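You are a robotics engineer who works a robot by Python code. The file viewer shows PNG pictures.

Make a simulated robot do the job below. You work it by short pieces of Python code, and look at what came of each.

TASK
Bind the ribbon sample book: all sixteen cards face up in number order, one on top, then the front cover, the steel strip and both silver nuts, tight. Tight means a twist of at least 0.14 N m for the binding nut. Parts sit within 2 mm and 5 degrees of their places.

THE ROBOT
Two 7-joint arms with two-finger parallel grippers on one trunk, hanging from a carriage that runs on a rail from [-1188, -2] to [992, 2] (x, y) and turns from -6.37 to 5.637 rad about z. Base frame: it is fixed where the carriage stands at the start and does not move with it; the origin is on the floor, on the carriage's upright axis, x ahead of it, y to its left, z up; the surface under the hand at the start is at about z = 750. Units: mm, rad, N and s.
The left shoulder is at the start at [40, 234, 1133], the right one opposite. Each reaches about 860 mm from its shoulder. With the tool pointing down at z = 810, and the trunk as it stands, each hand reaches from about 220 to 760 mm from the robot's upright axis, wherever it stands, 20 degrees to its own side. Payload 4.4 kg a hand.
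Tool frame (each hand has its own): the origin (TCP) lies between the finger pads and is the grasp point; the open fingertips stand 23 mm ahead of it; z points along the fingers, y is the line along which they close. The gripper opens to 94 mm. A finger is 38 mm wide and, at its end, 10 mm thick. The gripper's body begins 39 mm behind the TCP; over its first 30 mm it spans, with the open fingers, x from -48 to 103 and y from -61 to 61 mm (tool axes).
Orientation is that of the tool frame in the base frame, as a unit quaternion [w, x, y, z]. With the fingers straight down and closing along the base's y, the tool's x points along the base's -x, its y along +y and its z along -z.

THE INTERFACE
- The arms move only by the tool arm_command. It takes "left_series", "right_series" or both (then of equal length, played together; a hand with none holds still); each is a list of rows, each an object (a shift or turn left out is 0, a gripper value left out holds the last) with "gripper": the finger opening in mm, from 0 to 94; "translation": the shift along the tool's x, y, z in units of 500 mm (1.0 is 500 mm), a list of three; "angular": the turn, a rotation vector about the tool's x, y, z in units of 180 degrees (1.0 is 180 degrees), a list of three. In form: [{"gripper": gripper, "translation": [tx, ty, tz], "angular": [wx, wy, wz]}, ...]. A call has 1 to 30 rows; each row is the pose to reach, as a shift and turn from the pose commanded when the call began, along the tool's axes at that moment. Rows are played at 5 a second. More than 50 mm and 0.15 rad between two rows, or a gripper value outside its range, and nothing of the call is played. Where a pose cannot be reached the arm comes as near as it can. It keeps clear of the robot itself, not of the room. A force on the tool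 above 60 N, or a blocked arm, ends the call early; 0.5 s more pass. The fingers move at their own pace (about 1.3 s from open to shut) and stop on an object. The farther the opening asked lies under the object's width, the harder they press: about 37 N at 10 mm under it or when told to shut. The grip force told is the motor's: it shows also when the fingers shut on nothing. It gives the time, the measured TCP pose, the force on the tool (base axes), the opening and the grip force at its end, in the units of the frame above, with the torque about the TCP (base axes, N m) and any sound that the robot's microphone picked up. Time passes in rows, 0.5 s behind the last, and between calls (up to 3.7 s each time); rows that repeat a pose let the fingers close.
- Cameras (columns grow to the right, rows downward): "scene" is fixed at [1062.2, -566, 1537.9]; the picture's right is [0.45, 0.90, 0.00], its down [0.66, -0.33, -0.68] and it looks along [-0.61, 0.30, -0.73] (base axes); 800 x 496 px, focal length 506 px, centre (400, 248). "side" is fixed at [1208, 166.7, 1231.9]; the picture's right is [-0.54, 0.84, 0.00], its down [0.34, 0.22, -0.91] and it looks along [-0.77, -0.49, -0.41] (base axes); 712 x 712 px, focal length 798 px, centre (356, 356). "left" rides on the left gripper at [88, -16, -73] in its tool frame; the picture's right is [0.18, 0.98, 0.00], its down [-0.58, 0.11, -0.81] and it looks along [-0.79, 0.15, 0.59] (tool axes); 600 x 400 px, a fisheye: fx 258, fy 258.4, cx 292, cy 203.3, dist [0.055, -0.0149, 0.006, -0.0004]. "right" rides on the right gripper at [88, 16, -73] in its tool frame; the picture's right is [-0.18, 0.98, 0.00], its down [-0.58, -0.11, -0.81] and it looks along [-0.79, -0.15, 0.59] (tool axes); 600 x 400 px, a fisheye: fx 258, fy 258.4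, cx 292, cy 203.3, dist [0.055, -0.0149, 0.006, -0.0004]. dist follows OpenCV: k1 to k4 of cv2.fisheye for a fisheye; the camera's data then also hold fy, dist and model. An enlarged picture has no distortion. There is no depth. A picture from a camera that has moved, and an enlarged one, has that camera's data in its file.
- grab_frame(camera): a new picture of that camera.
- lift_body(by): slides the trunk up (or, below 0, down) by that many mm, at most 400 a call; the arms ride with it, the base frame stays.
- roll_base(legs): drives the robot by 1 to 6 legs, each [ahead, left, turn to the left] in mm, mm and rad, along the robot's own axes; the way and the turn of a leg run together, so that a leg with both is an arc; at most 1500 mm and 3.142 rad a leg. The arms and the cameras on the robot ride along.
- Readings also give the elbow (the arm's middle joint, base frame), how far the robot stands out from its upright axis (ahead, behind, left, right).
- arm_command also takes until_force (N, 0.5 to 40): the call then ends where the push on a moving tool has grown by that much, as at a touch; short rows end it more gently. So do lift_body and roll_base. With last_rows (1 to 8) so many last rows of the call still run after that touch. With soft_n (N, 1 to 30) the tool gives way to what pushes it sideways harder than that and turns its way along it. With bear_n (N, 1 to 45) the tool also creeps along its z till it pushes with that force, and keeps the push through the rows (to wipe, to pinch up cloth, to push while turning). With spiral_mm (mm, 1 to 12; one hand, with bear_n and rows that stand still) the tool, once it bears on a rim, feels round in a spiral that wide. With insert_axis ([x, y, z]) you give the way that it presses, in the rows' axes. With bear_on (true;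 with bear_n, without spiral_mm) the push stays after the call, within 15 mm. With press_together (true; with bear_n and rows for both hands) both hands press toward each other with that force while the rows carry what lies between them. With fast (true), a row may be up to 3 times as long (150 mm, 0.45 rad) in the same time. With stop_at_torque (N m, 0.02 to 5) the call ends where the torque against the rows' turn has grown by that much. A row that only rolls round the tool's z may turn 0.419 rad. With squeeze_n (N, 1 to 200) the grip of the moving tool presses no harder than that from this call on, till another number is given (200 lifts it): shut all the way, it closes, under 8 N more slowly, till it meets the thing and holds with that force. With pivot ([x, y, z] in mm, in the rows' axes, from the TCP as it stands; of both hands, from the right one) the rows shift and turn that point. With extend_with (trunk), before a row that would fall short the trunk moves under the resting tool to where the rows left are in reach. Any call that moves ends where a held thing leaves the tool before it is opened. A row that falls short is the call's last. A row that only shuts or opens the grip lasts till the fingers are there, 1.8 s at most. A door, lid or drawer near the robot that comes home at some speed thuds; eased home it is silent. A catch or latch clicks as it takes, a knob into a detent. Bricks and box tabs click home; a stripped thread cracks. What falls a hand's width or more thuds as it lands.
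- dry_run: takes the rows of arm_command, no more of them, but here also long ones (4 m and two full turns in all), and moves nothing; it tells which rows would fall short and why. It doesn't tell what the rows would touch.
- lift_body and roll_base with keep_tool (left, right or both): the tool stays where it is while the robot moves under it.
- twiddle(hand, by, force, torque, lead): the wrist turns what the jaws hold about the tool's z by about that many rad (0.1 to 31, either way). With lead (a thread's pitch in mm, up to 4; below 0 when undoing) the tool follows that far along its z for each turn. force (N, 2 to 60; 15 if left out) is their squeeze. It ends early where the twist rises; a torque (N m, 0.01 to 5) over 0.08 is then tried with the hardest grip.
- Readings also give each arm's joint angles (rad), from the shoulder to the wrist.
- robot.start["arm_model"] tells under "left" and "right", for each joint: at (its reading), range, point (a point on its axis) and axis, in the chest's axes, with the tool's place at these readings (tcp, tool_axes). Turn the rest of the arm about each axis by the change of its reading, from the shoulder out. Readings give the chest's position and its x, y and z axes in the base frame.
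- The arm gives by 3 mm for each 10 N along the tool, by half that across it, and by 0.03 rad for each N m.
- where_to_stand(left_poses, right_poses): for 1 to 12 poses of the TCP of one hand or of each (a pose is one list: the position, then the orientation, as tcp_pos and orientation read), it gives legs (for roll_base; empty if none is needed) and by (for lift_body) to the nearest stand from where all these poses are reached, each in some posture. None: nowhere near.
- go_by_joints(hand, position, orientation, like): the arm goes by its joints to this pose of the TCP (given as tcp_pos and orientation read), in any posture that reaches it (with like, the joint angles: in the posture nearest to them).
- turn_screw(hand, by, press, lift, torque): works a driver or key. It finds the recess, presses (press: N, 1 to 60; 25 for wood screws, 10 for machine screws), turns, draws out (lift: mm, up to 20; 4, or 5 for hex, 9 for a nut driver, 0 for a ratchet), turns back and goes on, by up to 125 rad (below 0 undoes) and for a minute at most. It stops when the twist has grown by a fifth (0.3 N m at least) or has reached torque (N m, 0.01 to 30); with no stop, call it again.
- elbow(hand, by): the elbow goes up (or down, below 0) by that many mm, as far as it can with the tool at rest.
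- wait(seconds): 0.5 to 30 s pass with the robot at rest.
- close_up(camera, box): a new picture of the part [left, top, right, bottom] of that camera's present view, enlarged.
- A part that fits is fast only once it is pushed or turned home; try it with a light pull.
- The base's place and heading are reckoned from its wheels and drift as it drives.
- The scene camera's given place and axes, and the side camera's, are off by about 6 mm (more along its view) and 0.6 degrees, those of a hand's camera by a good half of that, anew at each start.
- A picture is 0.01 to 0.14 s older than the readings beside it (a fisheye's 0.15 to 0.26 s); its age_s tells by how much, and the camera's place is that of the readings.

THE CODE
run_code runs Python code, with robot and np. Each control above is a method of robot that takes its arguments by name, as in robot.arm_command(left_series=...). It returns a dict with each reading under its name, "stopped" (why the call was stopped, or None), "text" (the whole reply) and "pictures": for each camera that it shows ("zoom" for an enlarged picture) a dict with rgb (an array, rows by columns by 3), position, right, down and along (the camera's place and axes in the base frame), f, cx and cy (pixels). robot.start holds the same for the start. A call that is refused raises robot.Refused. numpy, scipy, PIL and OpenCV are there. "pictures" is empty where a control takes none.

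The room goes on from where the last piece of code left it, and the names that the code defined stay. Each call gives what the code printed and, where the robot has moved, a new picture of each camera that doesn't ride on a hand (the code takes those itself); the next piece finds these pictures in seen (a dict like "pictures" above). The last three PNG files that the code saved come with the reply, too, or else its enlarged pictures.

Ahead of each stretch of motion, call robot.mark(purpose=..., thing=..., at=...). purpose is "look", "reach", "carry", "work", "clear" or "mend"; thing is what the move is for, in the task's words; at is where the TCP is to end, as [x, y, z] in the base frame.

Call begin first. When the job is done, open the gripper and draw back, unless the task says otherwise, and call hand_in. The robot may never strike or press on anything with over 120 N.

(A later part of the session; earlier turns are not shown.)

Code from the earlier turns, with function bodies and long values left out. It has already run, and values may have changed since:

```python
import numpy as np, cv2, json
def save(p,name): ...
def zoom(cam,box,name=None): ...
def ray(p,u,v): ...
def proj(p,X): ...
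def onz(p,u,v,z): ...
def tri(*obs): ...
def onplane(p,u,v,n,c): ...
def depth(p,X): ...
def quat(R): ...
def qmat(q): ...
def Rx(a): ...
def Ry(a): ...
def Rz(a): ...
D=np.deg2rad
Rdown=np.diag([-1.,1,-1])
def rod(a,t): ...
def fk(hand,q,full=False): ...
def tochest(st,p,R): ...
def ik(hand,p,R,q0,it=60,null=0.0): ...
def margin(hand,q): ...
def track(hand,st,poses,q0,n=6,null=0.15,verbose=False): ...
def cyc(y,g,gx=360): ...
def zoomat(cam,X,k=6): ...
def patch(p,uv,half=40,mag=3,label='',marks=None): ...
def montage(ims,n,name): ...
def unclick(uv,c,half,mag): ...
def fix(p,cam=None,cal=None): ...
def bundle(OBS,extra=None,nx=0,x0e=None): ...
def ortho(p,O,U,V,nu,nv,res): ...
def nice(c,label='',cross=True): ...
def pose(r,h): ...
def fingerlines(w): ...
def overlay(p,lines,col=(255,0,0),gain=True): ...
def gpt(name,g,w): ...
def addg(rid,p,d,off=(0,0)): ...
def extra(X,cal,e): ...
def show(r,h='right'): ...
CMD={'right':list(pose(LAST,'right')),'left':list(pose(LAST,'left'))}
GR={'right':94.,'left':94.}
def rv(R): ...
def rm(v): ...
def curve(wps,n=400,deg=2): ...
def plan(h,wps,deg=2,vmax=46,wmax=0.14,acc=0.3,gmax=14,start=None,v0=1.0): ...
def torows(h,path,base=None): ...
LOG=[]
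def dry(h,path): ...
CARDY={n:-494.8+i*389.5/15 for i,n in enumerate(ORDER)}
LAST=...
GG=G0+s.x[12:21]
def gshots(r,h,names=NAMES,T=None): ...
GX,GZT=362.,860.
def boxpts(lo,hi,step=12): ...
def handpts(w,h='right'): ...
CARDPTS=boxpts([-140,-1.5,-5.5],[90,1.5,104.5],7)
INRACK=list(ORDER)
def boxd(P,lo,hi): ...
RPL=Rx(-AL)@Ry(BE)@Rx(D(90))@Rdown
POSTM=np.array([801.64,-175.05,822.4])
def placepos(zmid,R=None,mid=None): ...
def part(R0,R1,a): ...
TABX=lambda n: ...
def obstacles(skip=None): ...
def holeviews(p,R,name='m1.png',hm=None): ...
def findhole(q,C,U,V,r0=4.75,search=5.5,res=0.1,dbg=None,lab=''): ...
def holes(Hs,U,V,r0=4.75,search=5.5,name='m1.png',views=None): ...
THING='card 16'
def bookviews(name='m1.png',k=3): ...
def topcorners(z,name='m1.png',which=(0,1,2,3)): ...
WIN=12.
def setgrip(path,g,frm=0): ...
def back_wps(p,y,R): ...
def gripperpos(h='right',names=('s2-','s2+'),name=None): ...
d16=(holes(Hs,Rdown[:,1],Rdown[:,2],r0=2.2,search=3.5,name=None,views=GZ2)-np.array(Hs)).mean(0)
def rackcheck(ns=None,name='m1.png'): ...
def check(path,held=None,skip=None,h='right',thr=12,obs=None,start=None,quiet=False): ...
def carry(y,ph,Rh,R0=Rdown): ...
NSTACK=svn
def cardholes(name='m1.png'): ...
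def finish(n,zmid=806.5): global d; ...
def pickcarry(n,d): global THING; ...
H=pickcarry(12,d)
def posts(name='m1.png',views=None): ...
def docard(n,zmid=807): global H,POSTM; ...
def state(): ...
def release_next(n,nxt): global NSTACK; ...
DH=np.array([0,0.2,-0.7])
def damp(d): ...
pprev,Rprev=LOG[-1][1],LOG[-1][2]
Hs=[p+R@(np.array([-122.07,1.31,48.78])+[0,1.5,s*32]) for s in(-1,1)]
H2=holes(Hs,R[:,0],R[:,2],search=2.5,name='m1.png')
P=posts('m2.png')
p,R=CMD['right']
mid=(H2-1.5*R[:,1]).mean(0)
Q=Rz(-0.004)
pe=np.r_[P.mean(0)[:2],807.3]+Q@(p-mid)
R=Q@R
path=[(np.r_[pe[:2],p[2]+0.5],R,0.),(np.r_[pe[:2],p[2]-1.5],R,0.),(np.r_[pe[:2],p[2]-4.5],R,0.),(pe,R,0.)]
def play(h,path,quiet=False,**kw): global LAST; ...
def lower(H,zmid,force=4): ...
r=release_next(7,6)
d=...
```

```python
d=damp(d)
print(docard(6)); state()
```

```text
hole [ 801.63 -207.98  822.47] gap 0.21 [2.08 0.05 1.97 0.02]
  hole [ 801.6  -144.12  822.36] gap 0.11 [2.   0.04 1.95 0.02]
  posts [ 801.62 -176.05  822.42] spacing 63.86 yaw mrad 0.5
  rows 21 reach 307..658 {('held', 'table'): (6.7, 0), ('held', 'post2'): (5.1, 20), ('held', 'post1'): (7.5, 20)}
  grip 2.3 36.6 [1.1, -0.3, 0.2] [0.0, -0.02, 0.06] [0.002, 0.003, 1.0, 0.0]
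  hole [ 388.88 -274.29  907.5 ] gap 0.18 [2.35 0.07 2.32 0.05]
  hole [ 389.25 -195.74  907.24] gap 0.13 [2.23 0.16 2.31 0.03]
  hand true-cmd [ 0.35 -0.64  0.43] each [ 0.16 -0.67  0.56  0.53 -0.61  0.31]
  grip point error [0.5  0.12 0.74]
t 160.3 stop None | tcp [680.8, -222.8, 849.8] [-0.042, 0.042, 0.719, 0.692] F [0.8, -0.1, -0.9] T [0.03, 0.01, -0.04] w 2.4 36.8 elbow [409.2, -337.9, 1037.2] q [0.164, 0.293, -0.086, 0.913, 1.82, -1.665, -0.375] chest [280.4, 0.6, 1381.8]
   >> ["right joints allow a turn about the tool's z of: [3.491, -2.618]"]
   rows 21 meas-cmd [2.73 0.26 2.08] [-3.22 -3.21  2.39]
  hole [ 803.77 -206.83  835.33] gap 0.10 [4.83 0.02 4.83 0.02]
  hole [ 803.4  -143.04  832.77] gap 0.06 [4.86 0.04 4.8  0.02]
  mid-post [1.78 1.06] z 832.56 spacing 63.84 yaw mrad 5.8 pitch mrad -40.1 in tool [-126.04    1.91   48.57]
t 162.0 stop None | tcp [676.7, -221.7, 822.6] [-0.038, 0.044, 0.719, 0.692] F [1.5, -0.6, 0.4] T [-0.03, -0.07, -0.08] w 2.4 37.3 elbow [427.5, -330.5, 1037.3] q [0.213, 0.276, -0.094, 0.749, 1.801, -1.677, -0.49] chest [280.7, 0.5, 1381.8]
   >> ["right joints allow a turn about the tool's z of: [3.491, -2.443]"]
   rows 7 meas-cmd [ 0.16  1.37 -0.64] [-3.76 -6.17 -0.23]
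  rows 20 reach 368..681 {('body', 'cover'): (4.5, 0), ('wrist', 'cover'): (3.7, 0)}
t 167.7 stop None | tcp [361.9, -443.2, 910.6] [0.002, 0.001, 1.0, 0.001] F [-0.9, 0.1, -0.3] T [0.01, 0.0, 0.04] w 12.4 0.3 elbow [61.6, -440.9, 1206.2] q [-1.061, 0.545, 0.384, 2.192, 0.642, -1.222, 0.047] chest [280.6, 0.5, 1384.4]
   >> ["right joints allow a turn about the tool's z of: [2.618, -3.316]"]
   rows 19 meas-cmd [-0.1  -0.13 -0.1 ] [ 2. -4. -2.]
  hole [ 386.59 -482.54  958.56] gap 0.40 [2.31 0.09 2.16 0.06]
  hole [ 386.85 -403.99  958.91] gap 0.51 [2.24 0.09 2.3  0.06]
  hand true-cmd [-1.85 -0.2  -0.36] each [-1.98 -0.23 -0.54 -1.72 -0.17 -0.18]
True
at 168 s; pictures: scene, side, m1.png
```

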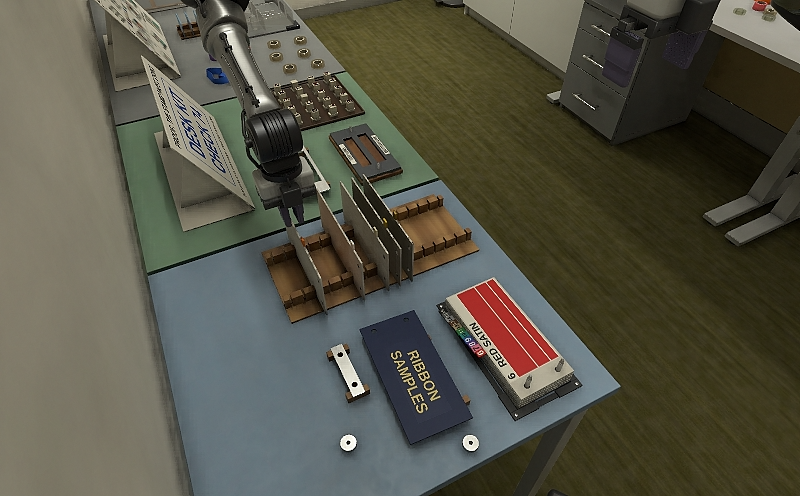

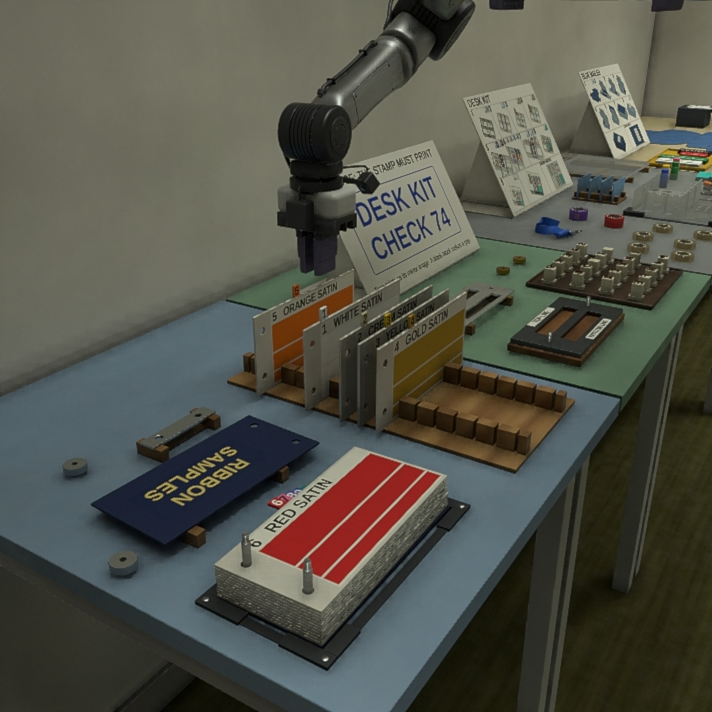

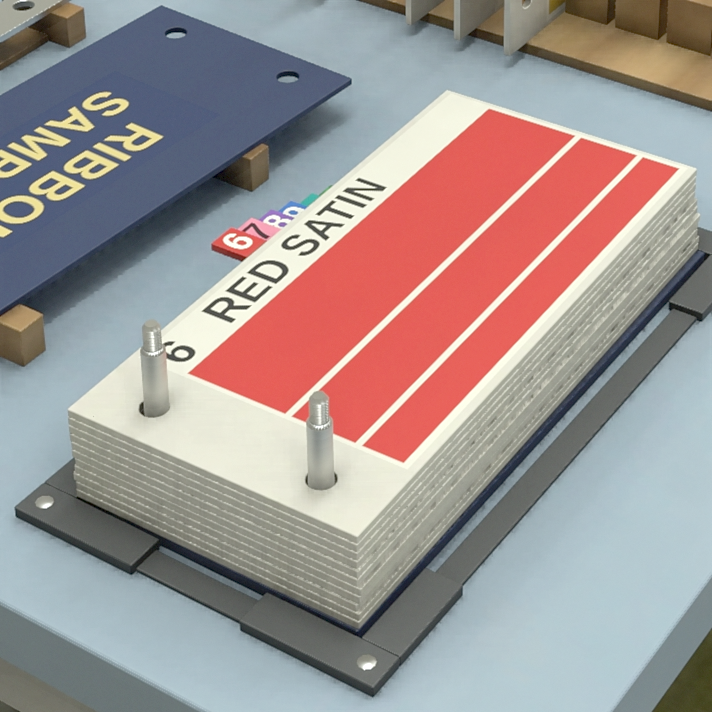

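```python
d=damp(d)
print(docard(5)); state(); topcorners(755.3+3*NSTACK,'m2.png')
```

```text
hole [ 801.56 -208.02  822.42] gap 0.16 [2.06 0.06 1.97 0.02]
  hole [ 801.53 -144.13  822.34] gap 0.04 [1.99 0.04 1.99 0.05]
  posts [ 801.54 -176.08  822.38] spacing 63.89 yaw mrad 0.4
  rows 21 reach 372..658 {('held', 'table'): (6.9, 0), ('held', 'post2'): (5.1, 20), ('held', 'post1'): (7.5, 20)}
  grip 2.4 37.0 [0.0, -2.1, -0.3] [-0.09, 0.01, 0.03] [0.001, 0.0, 1.0, 0.0]
  hole [ 388.34 -481.75  905.27] gap 0.20 [2.28 0.1  2.2  0.09]
  hole [ 388.79 -403.08  905.5 ] gap 0.32 [2.21 0.14 2.31 0.07]
  hand true-cmd [-0.39  0.43 -1.75] each [-0.62  0.34 -1.87 -0.17  0.52 -1.64]
  grip point error [-0.    0.45 -1.24]
t 174.3 stop None | tcp [677.1, -220.5, 847.5] [-0.039, 0.046, 0.717, 0.695] F [-0.1, -0.2, -1.0] T [-0.04, -0.01, 0.0] w 2.3 37.4 elbow [406.7, -314.2, 1029.3] q [0.157, 0.211, 0.093, 0.909, 1.658, -1.751, -0.368] chest [280.6, 0.6, 1384.7]
   >> ["right joints allow a turn about the tool's z of: [3.316, -2.618]"]
   rows 21 meas-cmd [-0.4   0.6  -0.21] [ 3.26 -2.06 -7.94]
  hole [ 801.37 -209.52  833.36] gap 0.05 [4.83 0.05 4.79 0.03]
  hole [ 801.66 -145.71  831.26] gap 0.03 [4.85 0.03 4.75 0.03]
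  mid-post [-0.21 -1.59] z 830.82 spacing 63.85 yaw mrad -4.5 pitch mrad -32.8 in tool [-124.78   -0.16   43.99]
t 176.1 stop None | tcp [677.7, -220.3, 824.3] [-0.04, 0.045, 0.717, 0.694] F [0.2, 0.2, -0.6] T [-0.03, 0.0, 0.01] w 2.3 36.6 elbow [433.5, -311.9, 1034.7] q [0.223, 0.211, 0.073, 0.73, 1.634, -1.751, -0.485] chest [280.6, 0.6, 1384.7]
   >> ["right joints allow a turn about the tool's z of: [3.491, -2.443]"]
   rows 7 meas-cmd [ 0.06 -0.31  0.54] [ 2.   -1.92 -5.04]
  rows 19 reach 303..682 {('body', 'cover'): (5.0, 0), ('wrist', 'cover'): (4.2, 0)}
t 180.9 stop None | tcp [359.3, -261.0, 911.4] [0.001, -0.001, 1.0, 0.002] F [-0.2, 0.3, 0.2] T [-0.01, -0.04, 0.0] w 12.3 0.0 elbow [88.6, -422.6, 1154.6] q [-0.894, 0.543, -0.229, 2.4, 0.141, -1.401, 0.546] chest [280.6, 0.6, 1384.3]
   >> ["right joints allow a turn about the tool's z of: [1.571, -4.538]"]
   rows 18 meas-cmd [-2.7  0.3  0.7] [ 4. -2.  2.]
  hole [ 386.94 -300.    958.96] gap 0.19 [2.32 0.08 2.32 0.05]
  hole [ 386.93 -221.41  959.12] gap 0.16 [2.35 0.07 2.32 0.05]
  hand true-cmd [-1.63  0.59 -0.06] each [-1.63  0.54 -0.14 -1.64  0.64  0.03]
True
at 181 s; pictures: scene, side, m1.png, m2.png
```

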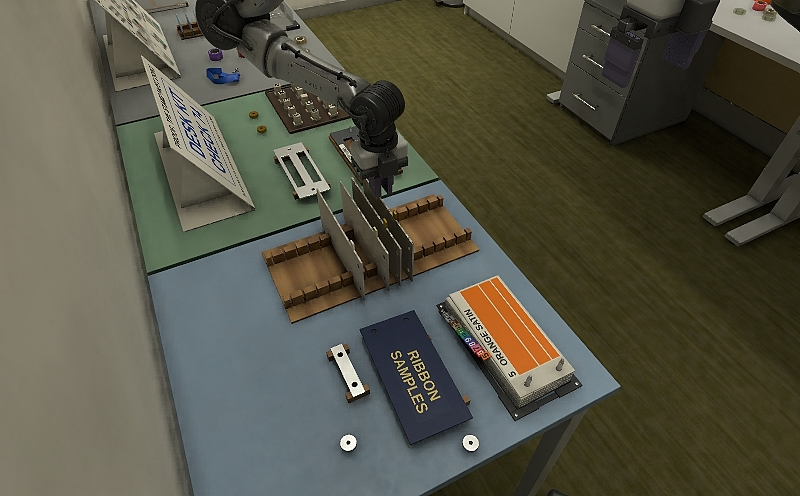

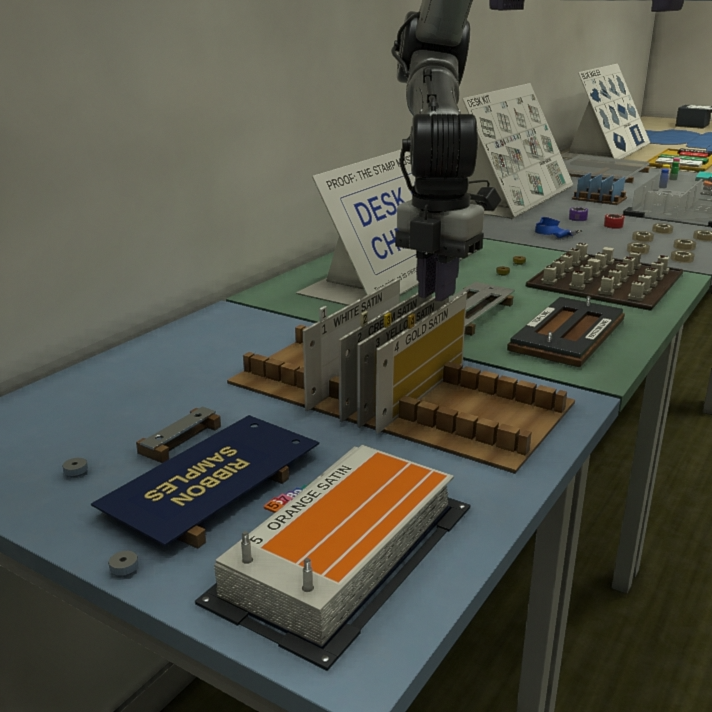

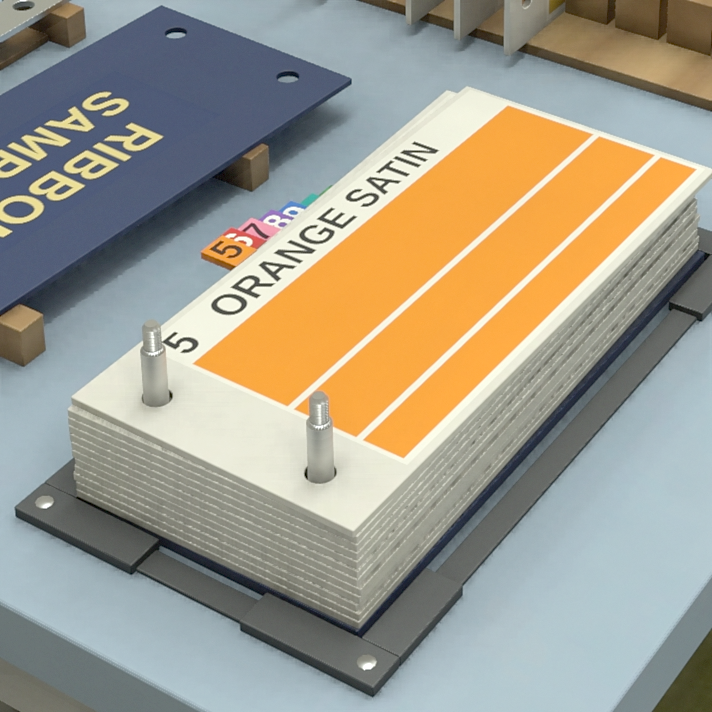

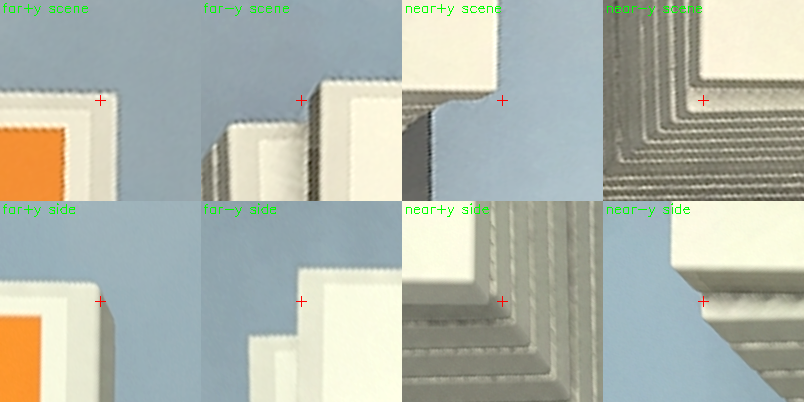

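```python
TH=3.14
_ob2=obstacles
def obstacles(skip=None):
    o=_ob2(skip); zs=755.3+TH*NSTACK
    o['stack']=([587,-236,750],[817,-120,zs])
    for k in range(NSTACK):
        x=TABX(16-k)+315; o['stab%d'%(16-k)]=([x-6,-253,755.3+TH*k],[x+6,-230,755.3+TH*(k+1)])
    return o
GAM=D(28); RG=Ry(GAM)@Rdown; RGT=Rdown.T@RG; GX2=282.
HM2=np.array([-204.9,0.6,46.8]); RPL2=RPL@RGT
CARDPTS2=(CARDPTS+[GX2-GX,0,0])@RGT
def placepos2(zmid,e=(0,0,0)): return np.r_[POSTM[:2],zmid]-RPL@(HM2+e)
def carry2(pg,ph):
    y=pg[1]; dx=GX2-GX
    return [([pg[0],y,905],RG,0,0.8),([480+dx,y,962],RG),([625+dx,y,995],RG),([665+dx,0.45*y+0.55*(ph[1]-5),975],part(RG,RPL2,0.5)),(ph+[0,0,55],RPL2),(ph,RPL2,0,0.5)]
def forearm_clear(q,obs,st=(280.5,0,1384.6)):
    P=fk('right',q,True)[2]+[st[0],0,st[2]]; seg=np.linspace(P[5],P[3],25)
    return min((boxd(seg,*obs[o]).min()-46,o) for o in obs if o[0] in 'ct' and o not in('cover','table'))
sv=list(INRACK); svn=NSTACK; INRACK.remove(4)
for n in(3,2,1):
    NSTACK=16-n; pg=np.array([GX2,CARDY[n],GZT]); st=(pg,RG,0.); ph=placepos2(831.5)
    b=plan('right',carry2(pg,ph),start=st)
    pl=placepos2(808); b2=b+[(pl,RPL2,0.),(pl+[0,-46,2],RPL2,12.)]
    print(n,ph,pl); check(b2,None,n,start=st,thr=16); check(b,CARDPTS2,n,start=st,thr=12)
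    o=track('right',(280.5,0,1384.6),[(pg+[0,0,45],RG)]+[(p,R) for p,R,g in b2],LAST['right_joint angles'],n=1,null=0)
    print('  err',max(x[1] for x in o),o[0][0],o[-2][0],o[-2][3],'forearm',min(forearm_clear(x[0],obstacles(n)) for x in o[8:]))
    if n==3: print(dry('right',[(pg+[0,0,45],RG,12)]+b2))
    INRACK.remove(n)
INRACK[:]=sv; NSTACK=svn
```

```text
3 [ 598.1  -222.    857.49] [ 598.1  -222.    833.99]
  rows 23 reach 326..679 {('fing', 'c2'): (8.0, 0), ('body', 'c2'): (15.4, 0), ('body', 'stack'): (8.8, 21), ('wrist', 'cover'): (4.6, 21), ('body', 'cover'): (10.0, 21), ('body', 'stab13'): (13.0, 21), ('body', 'stab12'): (9.9, 21), ('body', 'stab11'): (10.6, 21), ('fing', 'stack'): (15.2, 22), ('wrist', 'strip'): (10.5, 22)}
  rows 21 reach 326..651 {('fing', 'c2'): (8.0, 0), ('held', 'table'): (8.1, 0), ('held', 'post2'): (5.6, 20), ('held', 'post1'): (8.0, 20)}
  err 0.00018597782992139263 [-0.9   0.6  -0.2   2.31  0.45 -1.72  0.53] [ 0.21  0.33 -0.33  0.79  1.76 -1.99 -0.55] [ 425.06 -346.96 1041.65] forearm (np.float64(38.49677064146192), 'c1')
every row is in reach
2 [ 598.1  -222.    857.49] [ 598.1  -222.    833.99]
  rows 23 reach 331..679 {('body', 'stack'): (8.8, 21), ('wrist', 'cover'): (4.6, 21), ('fing', 'stack'): (12.1, 22), ('body', 'cover'): (10.0, 21), ('body', 'stab13'): (13.0, 21), ('body', 'stab12'): (9.9, 21), ('body', 'stab11'): (10.6, 21), ('wrist', 'strip'): (10.5, 22)}
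  rows 21 reach 331..651 {('held', 'table'): (8.2, 0), ('held', 'post2'): (5.6, 20), ('held', 'post1'): (8.0, 20), ('body', 'stack'): (10.5, 20)}
  err 0.000185708521524842 [-0.93  0.66 -0.14  2.29  0.51 -1.66  0.52] [ 0.21  0.32 -0.29  0.79  1.72 -2.01 -0.55] [ 424.08 -343.17 1040.14] forearm (np.float64(37.840834148499084), 'c1')
1 [ 598.1  -222.    857.49] [ 598.1  -222.    833.99]
  rows 23 reach 347..679 {('body', 'stack'): (7.0, 21), ('wrist', 'cover'): (4.6, 21), ('fing', 'stack'): (8.9, 22), ('body', 'cover'): (10.0, 21), ('body', 'stab13'): (13.0, 21), ('body', 'stab12'): (9.9, 21), ('body', 'stab11'): (10.6, 21), ('wrist', 'strip'): (10.5, 22)}
  rows 21 reach 347..651 {('held', 'table'): (8.2, 0), ('body', 'stack'): (9.4, 20), ('held', 'post2'): (5.6, 20), ('held', 'post1'): (8.0, 20)}
Traceback (most recent call last):
  File "code48", line 26, in <module>
    print('  err',max(x[1] for x in o),o[0][0],o[-2][0],o[-2][3],'forearm',min(forearm_clear(x[0],obstacles(n)) for x in o[8:]))
                                                                           ~~~^^^^^^^^^^^^^^^^^^^^^^^^^^^^^^^^^^^^^^^^^^^^^^^^^
  File "code48", line 26, in <genexpr>
    print('  err',max(x[1] for x in o),o[0][0],o[-2][0],o[-2][3],'forearm',min(forearm_clear(x[0],obstacles(n)) for x in o[8:]))
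                                                                               ~~~~~~~~~~~~~^^^^^^^^^^^^^^^^^^^
  File "code48", line 18, in forearm_clear
    return min((boxd(seg,*obs[o]).min()-46,o) for o in obs if o[0] in 'ct' and o not in('cover','table'))
ValueError: min() iterable argument is empty
at 181 s; pictures: scene, side
```

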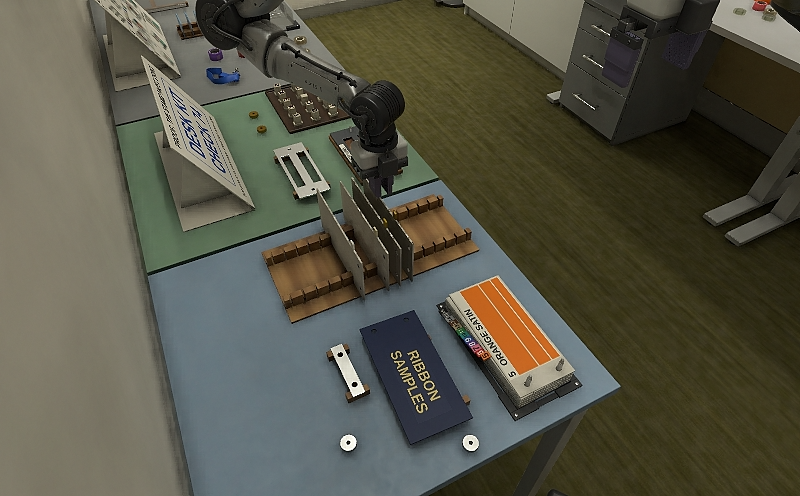

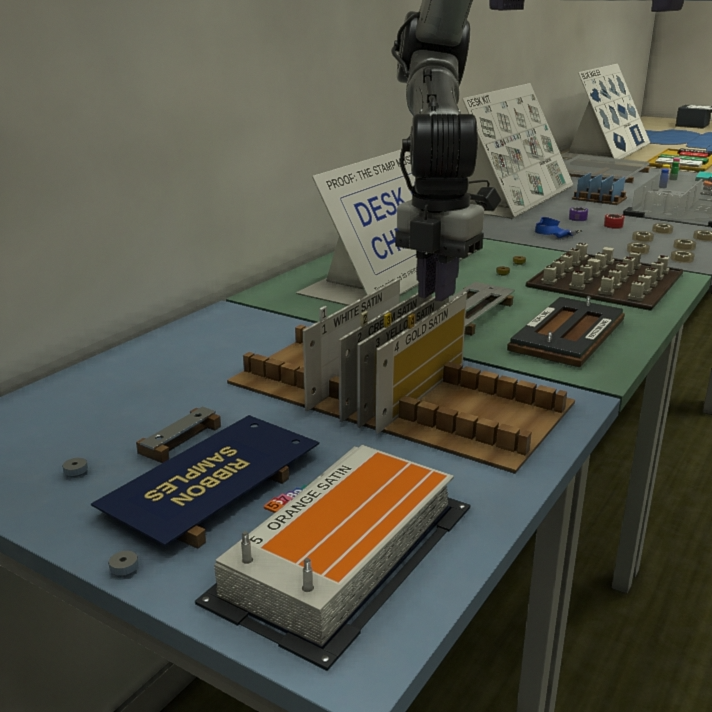

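```python
INRACK[:]=sv; NSTACK=svn; print(INRACK,NSTACK)
GAM=D(26); RG=Ry(GAM)@Rdown; RGT=Rdown.T@RG; RPL2=RPL@RGT; CARDPTS2=(CARDPTS+[GX2-GX,0,0])@RGT
def release_far(n,nxt,dy=-46,w=WIN,dx=0):
    global NSTACK
    p,R=CMD['right']; out=p+[dx,dy,2.5]
    robot.mark(purpose='clear',thing='card %d'%n,at=out.tolist())
    wp=[(p+[0.6*dx,0.6*dy,1.5],R,w,0.9),(out+[0,-4,0],R,w,0.8)]
    y=CARDY[nxt]
    wp+=[(out+[-10,-4,60],R,w),([out[0]-70,0.6*out[1]+0.4*y,965],part(R,RG,0.5),w),([400,y,950],RG,w),([GX2,y,925]-DH,RG,w),([GX2,y,908]-DH,RG,w,0.6)]
    path=[(p,R,w)]+plan('right',wp,start=(p,R,w),v0=0.9)
    res=check(path,thr=8); t=dry('right',path)
    if any(v[0]<2 and v[1]>0 for v in res.values()) or 'every row' not in t: print('NOT RUN',t); return None
    r=play('right',path[:1],quiet=True); NSTACK+=1
    if r['stopped']: return r
    robot.mark(purpose='reach',thing='card %d'%nxt,at=[GX2,y,GZT])
    return play('right',path[1:])
def upd_posts():
    global POSTM
    P=posts(name=None)
    ok=abs(np.linalg.norm(P[1]-P[0])-63.85)<0.35 and abs(P.mean(0)[2]-822.4)<0.5
    if ok: POSTM=np.r_[P.mean(0)[:2],822.4]
    return ok
if upd_posts():
    H=pickcarry(4,damp(d))
    if H is not None and abs(np.linalg.norm(H[1]-H[0])-63.85)<0.4:
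        r=lower(H,807)
        if not r['stopped']:
            r=release_far(4,3,w=16.)
            if r is not None and not r['stopped']: d=gripperpos(name='m2.png')
state()
```

```text
[1, 2, 3, 4] 12
  hole [ 801.61 -207.98  822.48] gap 0.18 [2.08 0.06 1.97 0.02]
  hole [ 801.58 -144.14  822.39] gap 0.08 [1.99 0.05 1.99 0.05]
  posts [ 801.59 -176.06  822.43] spacing 63.84 yaw mrad 0.5
  rows 21 reach 309..658 {('fing', 'c3'): (7.6, 0), ('held', 'table'): (6.7, 0), ('held', 'post2'): (5.1, 20), ('held', 'post1'): (7.5, 20)}
  grip 2.6 36.6 [0.6, 0.8, -0.7] [0.05, -0.01, 0.02] [0.001, -0.001, 1.0, 0.002]
  hole [ 388.86 -301.31  906.41] gap 0.15 [2.35 0.07 2.32 0.05]
  hole [ 388.7  -222.76  906.49] gap 0.14 [2.22 0.14 2.31 0.05]
  hand true-cmd [-0.14 -0.52 -0.52] each [-0.06 -0.55 -0.56 -0.22 -0.48 -0.48]
  grip point error [ 0.21 -0.93 -0.18]
t 187.3 stop None | tcp [678.1, -218.6, 849.0] [-0.041, 0.045, 0.72, 0.692] F [0.1, -0.2, -0.8] T [-0.02, -0.01, 0.01] w 2.4 37.4 elbow [405.6, -327.6, 1029.4] q [0.15, 0.26, -0.019, 0.927, 1.759, -1.688, -0.363] chest [280.6, 1.2, 1383.2]
   >> ["right joints allow a turn about the tool's z of: [3.316, -2.618]"]
   rows 21 meas-cmd [0.34 3.55 1.28] [-4.95 -0.57 -3.22]
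  hole [ 801.2  -205.88  833.99] gap 0.07 [4.83 0.02 4.8  0.02]
  hole [ 801.28 -142.09  831.4 ] gap 0.05 [4.85 0.03 4.78 0.03]
  mid-post [-0.53  2.03] z 831.21 spacing 63.84 yaw mrad -1.2 pitch mrad -40.5 in tool [-124.19    0.31   48.66]
t 189.3 stop stopped in row 7 (right hand): the force on the tool changed by as much as was asked; the commanded pose now lies on the row's line, as far along as the tool got | tcp [678.6, -222.9, 829.3] [-0.041, 0.039, 0.717, 0.695] F [1.5, 1.1, -0.9] T [-0.02, 0.06, 0.1] w 2.4 37.0 elbow [428.5, -327.7, 1035.5] q [0.209, 0.257, -0.031, 0.768, 1.745, -1.716, -0.471] chest [280.7, 1.4, 1383.2]
   >> ["right joints allow a turn about the tool's z of: [3.491, -2.443]", "stopped in row 7 (right hand): the force on the tool changed by as much as was asked; the commanded pose now lies on the row's line, as far along as the tool got"]
at 189 s; pictures: scene, side, m1.png
```

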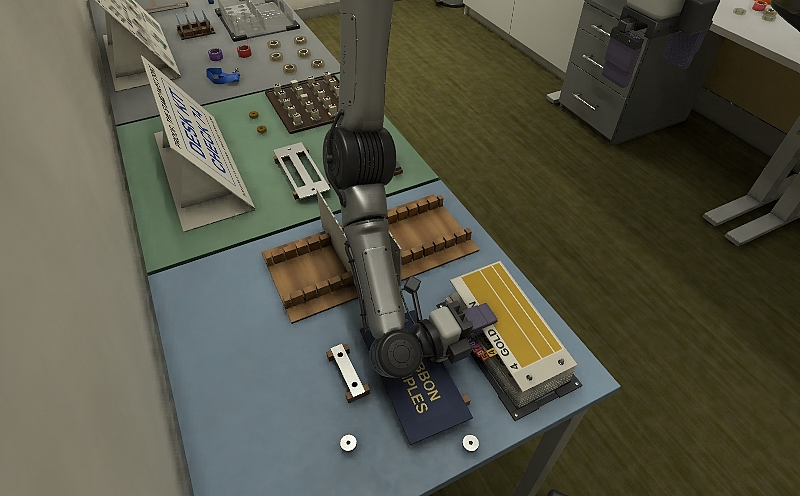

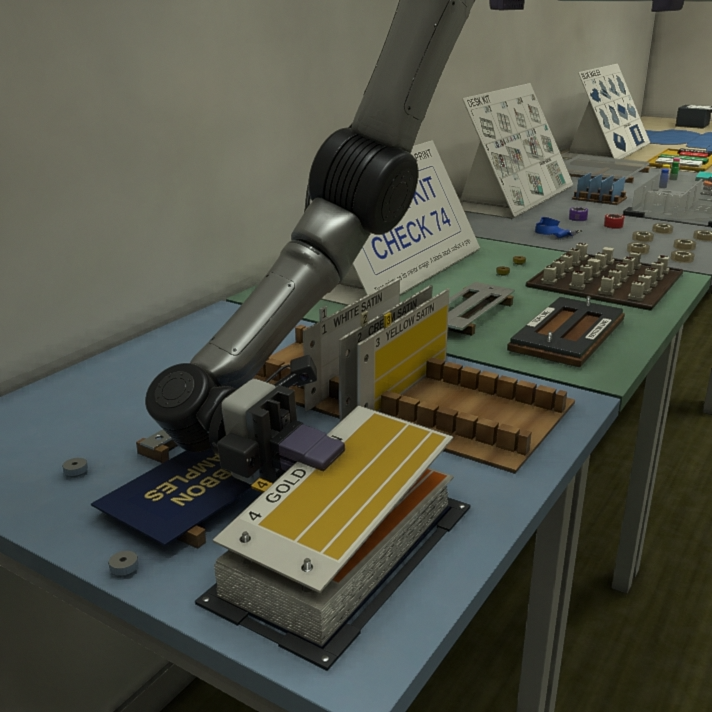

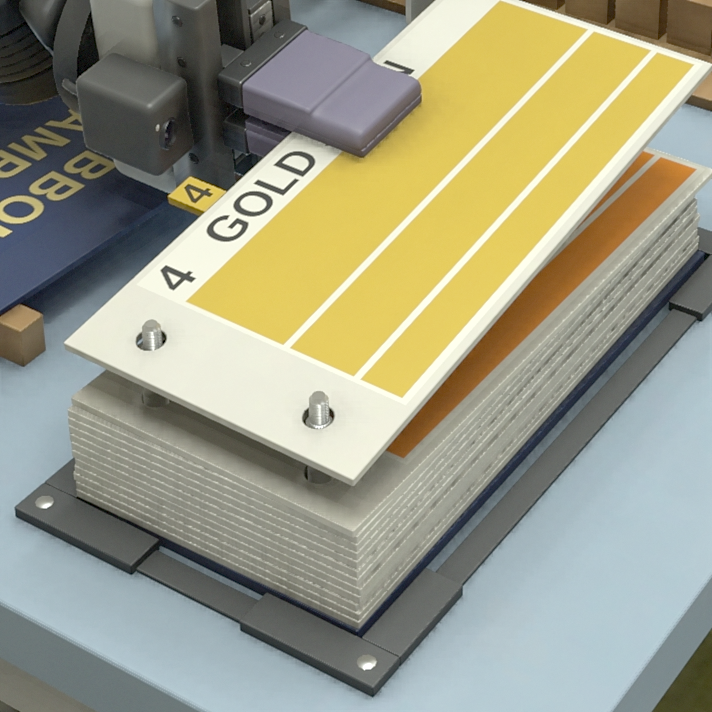

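```python
def reseat(Hhover,phover,zmid,force=4):
    p,R=CMD['right']; Hs=[x+1.5*R[:,1]+(p-phover) for x in Hhover]
    up=RPL[:,1]
    H2=holes(Hs,RPL[:,0],RPL[:,2],search=2.8,name='m2.png')-1.5*up
    P=posts(None); print('  off',(H2-P).ravel())
    mid=H2.mean(0); dd=H2[1]-H2[0]; yaw=-dd[0]/dd[1]
    if abs(np.linalg.norm(dd)-63.85)>0.4 or np.abs(mid-P.mean(0))[:2].max()>2.2: print('odd'); return None
    Q=Rz(-0.6*yaw); pe=np.r_[P.mean(0)[:2],zmid]+Q@(p-mid); R=Q@R
    path=[(np.r_[pe[:2],p[2]+0.3],R,0.)]+[(np.r_[pe[:2],z],R,0.) for z in np.linspace(p[2],pe[2],4)[1:]]
    robot.mark(purpose='carry',thing=THING,at=pe.tolist())
    return play('right',path,until_force=force)
r=reseat(H,LOG[-1][1],807.3)
state()
```

```text
hole [ 801.39 -208.7   815.72] gap 0.12 [4.87 0.05 4.81 0.03]
  hole [ 801.11 -144.85  813.68] gap 0.06 [4.89 0.05 4.84 0.04]
  hole [ 801.59 -207.98  822.47] gap 0.18 [2.07 0.06 1.96 0.03]
  hole [ 801.55 -144.13  822.33] gap 0.10 [1.99 0.05 1.97 0.03]
  posts [ 801.57 -176.06  822.4 ] spacing 63.85 yaw mrad 0.8
  off [ -0.39  -0.77  -8.23  -0.62  -0.77 -10.14]
t 190.4 stop None | tcp [677.6, -221.4, 822.3] [-0.038, 0.043, 0.718, 0.693] F [-0.3, 0.5, -0.5] T [0.0, -0.04, 0.18] w 2.4 37.6 elbow [434.2, -325.1, 1031.6] q [0.222, 0.251, -0.033, 0.733, 1.738, -1.709, -0.494] chest [280.6, 1.3, 1383.2]
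   >> ["right joints allow a turn about the tool's z of: [3.491, -2.443]"]
   rows 4 meas-cmd [-0.92  1.08 -1.09] [-0.84 -7.57 -2.14]
at 190 s; pictures: scene, side, m2.png, m1.png
```

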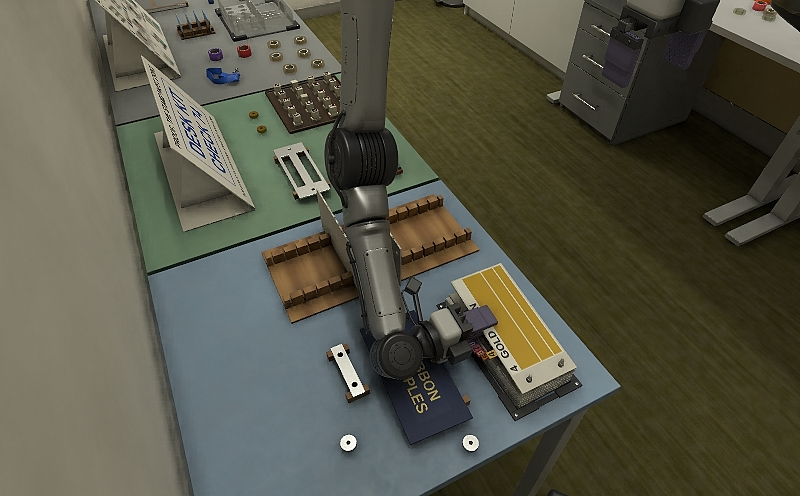

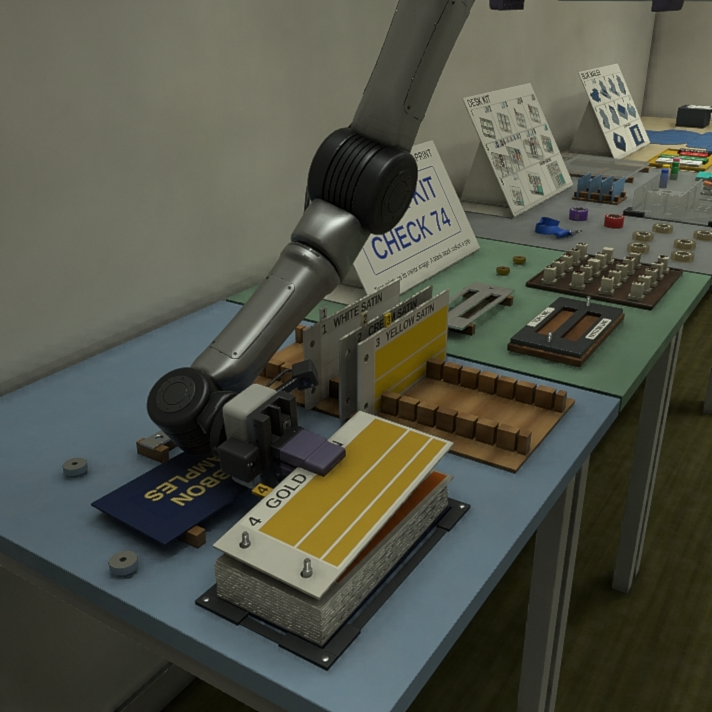

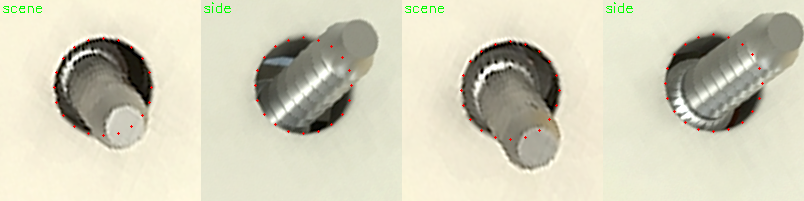

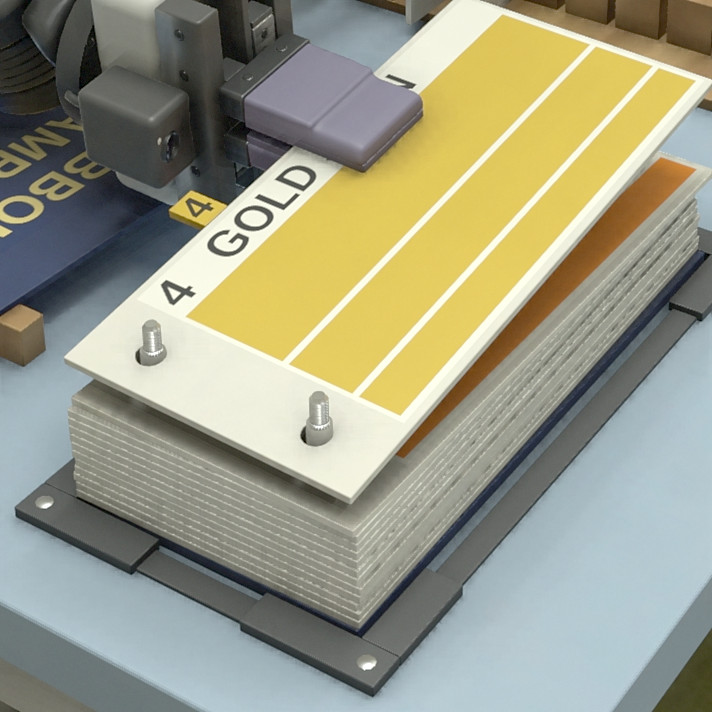

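```python
r=release_far(4,3,w=16.)
if r is not None and not r['stopped']: d=gripperpos(name='m2.png')
state()
```

```text
rows 20 reach 319..683 {('fing', 'stack'): (5.5, 0), ('body', 'cover'): (4.7, 1), ('wrist', 'cover'): (3.9, 0)}
t 195.5 stop None | tcp [281.5, -284.3, 905.5] [-0.222, 0.001, 0.975, 0.002] F [0.4, 0.1, -0.3] T [-0.02, -0.01, 0.01] w 16.5 0.0 elbow [167.5, -516.0, 1190.3] q [-0.794, 0.888, -0.464, 2.33, 0.531, -1.517, 0.838] chest [280.6, 1.1, 1382.8]
   >> ["right joints allow a turn about the tool's z of: [3.142, -4.363]"]
   rows 19 meas-cmd [-0.5   2.97 -3.2 ] [ 3.45 -6.03 -2.85]
  hole [ 325.66 -325.66  938.77] gap 3.76 [2.06 0.17 1.94 0.05]
  hole [ 324.2  -248.08  938.14] gap 2.67 [2.32 0.27 2.26 0.07]
  hand true-cmd [-2.16  0.4  -2.09] each [-1.44  0.85 -1.78 -2.89 -0.05 -2.41]
at 195 s; pictures: scene, side, m2.png, m1.png
```

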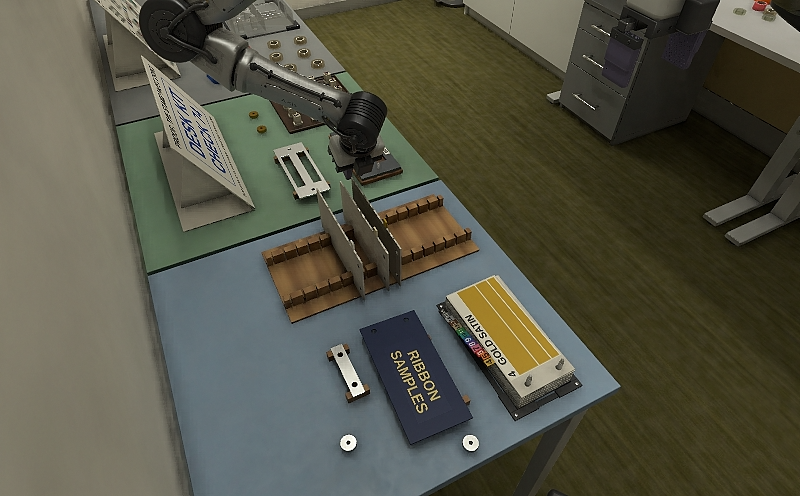

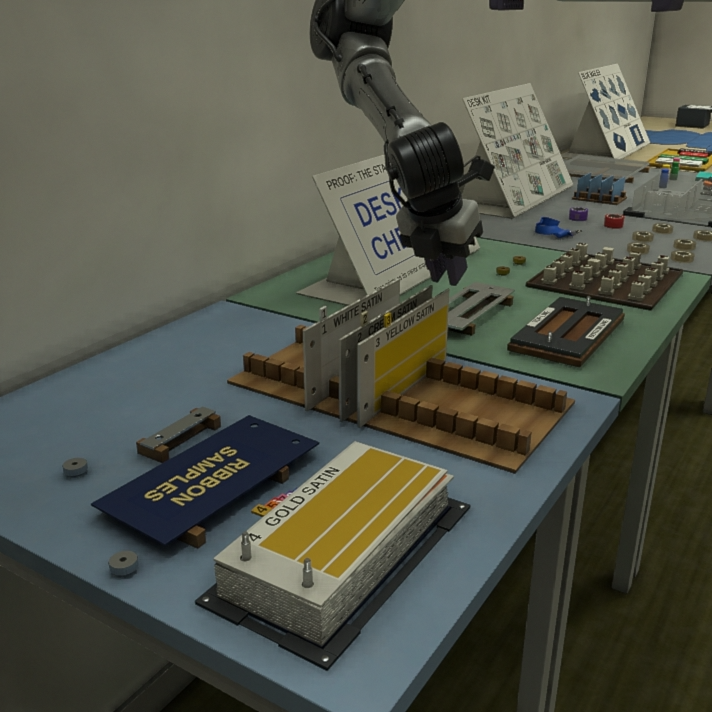

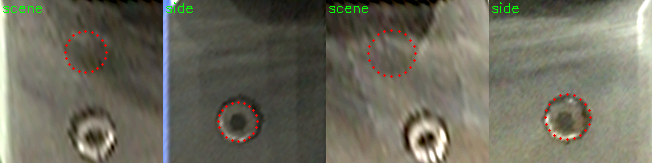

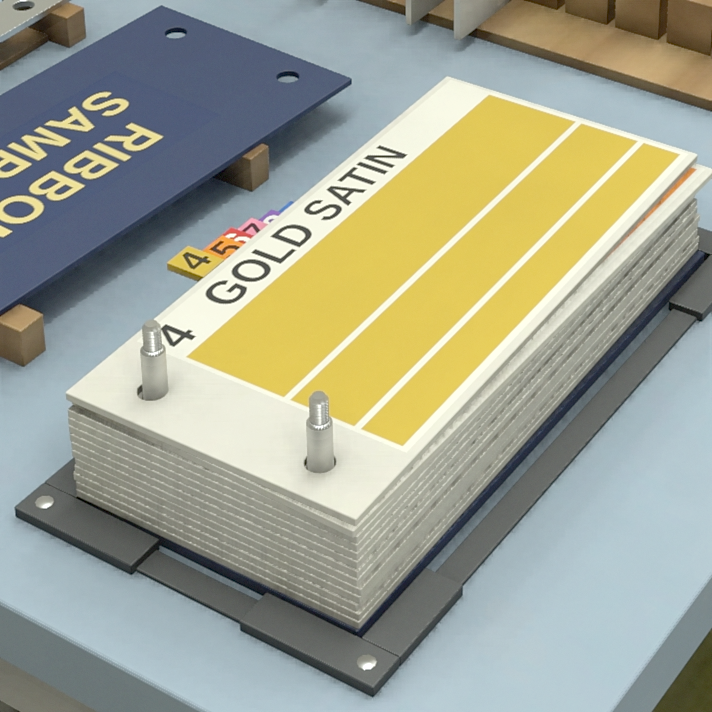

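```python
def gripperpos(h='right',names=('s2-','s2+'),name=None,search=6.5):
    p,R=CMD[h]; Hs=[p+R@gpt(n,GG,10) for n in names]
    H=holes(Hs,R[:,1],R[:,2],r0=2.25,search=search,name=name)
    e=H-np.array(Hs); d=e.mean(0); print('  hand true-cmd',d,'each',e.ravel())
    return d if np.abs(e[0]-e[1]).max()<1.0 and np.abs(d).max()<4.5 else None
def farholes(name=None):
    p,R=CMD['right']; Rc=R@RGT.T; Hs=[p+Rc@(HM2+[0,1.5,s*32]) for s in(-1,1)]
    H=holes(Hs,Rc[:,0],Rc[:,2],name=name,search=8)-1.5*Rc[:,1]
    mid=H.mean(0); dd=H[1]-H[0]
    print('  mid-post',mid[:2]-POSTM[:2],'z %.2f'%mid[2],'spacing %.2f'%np.linalg.norm(dd),'yaw mrad %.1f'%(-1000*dd[0]/dd[1]),'pitch mrad %.1f'%(1000*dd[2]/dd[1]),'in card axes',Rc.T@(mid-p))
    return H
def pickcarry2(n,d):
    global THING
    THING='card %d'%n
    d=DH if d is None else damp(d)
    y=CARDY[n]; pg=np.array([GX2,y,GZT+d16[2]])-d*[0.5,1,1]; p,R=CMD['right']
    a=plan('right',[(np.r_[pg[:2],p[2]-8],RG,WIN,0.5),(np.r_[pg[:2],p[2]-24],RG,WIN,0.6),(pg,RG,WIN,0.45)],start=(p,R,WIN))
    a.append((pg,RG,0.))
    mk=lambda ph:plan('right',carry2(pg,ph),start=(pg,RG,0.))
    b=mk(placepos2(832.5))
    res=check(b,CARDPTS2,n,start=(pg,RG,0.),thr=8); t=dry('right',a+b)
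    if any(v[0]<3 for v in res.values()) or 'every row is in reach' not in t: print('NOT RUN',t); return None
    robot.mark(purpose='reach',thing=THING,at=pg.tolist())
    r=play('right',a,quiet=True)
    print('  grip',r['right_gripper_width'],r['right_gripper_force'],r['right_wrist_force'],r['right_wrist_torque'],r['right_orientation'])
    if r['stopped'] or not 1.2<r['right_gripper_width']<4: return None
    g=gripperpos(); e=np.zeros(3) if g is None else np.clip(pg+g-[GX2,y,GZT+d16[2]],-3,3); print('  grip point error',e)
    ph=placepos2(832.5,[e[0],0,e[2]]); b=mk(ph)
    robot.mark(purpose='carry',thing=THING,at=ph.tolist())
    r=play('right',b); INRACK.remove(n)
    if r['stopped']: return None
    return farholes('m2.png')
d=gripperpos(name='m3.png')
if upd_posts(): H=pickcarry2(3,d)
```

```text
hole [ 327.23 -326.07  937.61] gap 0.12 [1.94 0.07 1.93 0.05]
  hole [ 327.58 -247.37  937.91] gap 0.17 [1.95 0.09 2.25 0.1 ]
  hand true-cmd [ 0.31  0.54 -2.79] each [ 0.14  0.44 -2.94  0.49  0.65 -2.64]
  hole [ 801.6  -207.98  822.47] gap 0.19 [2.08 0.05 1.96 0.03]
  hole [ 801.57 -144.12  822.36] gap 0.09 [2.   0.05 1.96 0.03]
  posts [ 801.58 -176.05  822.41] spacing 63.86 yaw mrad 0.4
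  rows 21 reach 321..648 {('fing', 'c2'): (7.6, 0), ('held', 'post2'): (6.6, 20)}
  grip 2.4 37.1 [-1.3, -1.0, 0.2] [-0.02, 0.04, 0.02] [-0.225, 0.002, 0.974, -0.002]
  hole [ 332.45 -327.67  892.51] gap 2.98 [1.95 0.05 2.72 0.28]
  hole [ 327.67 -247.08  889.34] gap 0.12 [1.97 0.06 2.22 0.08]
  hand true-cmd [ 3.05  0.08 -1.01] each [ 5.44 -0.97  0.58  0.66  1.14 -2.59]
  grip point error [0. 0. 0.]
t 202.1 stop None | tcp [598.8, -220.7, 856.4] [-0.201, -0.114, 0.691, 0.685] F [0.4, 0.0, -0.7] T [0.02, 0.03, 0.0] w 2.4 36.5 elbow [409.7, -384.9, 1049.6] q [0.169, 0.45, -0.48, 0.983, 1.984, -1.852, -0.457] chest [280.2, 0.0, 1381.5]
   >> ["right joints allow a turn about the tool's z of: [3.665, -2.443]"]
   rows 21 meas-cmd [ 0.66  1.27 -2.09] [-1.2  -4.14 -1.41]
  hole [ 801.43 -208.77  832.65] gap 0.16 [4.81 0.02 4.77 0.03]
  hole [ 801.49 -144.97  830.27] gap 0.11 [4.82 0.03 4.75 0.02]
  mid-post [-0.31 -0.87] z 829.97 spacing 63.84 yaw mrad -0.9 pitch mrad -37.2 in card axes [-204.91   -1.97   46.02]
at 202 s; pictures: scene, side, m3.png, m2.png
```

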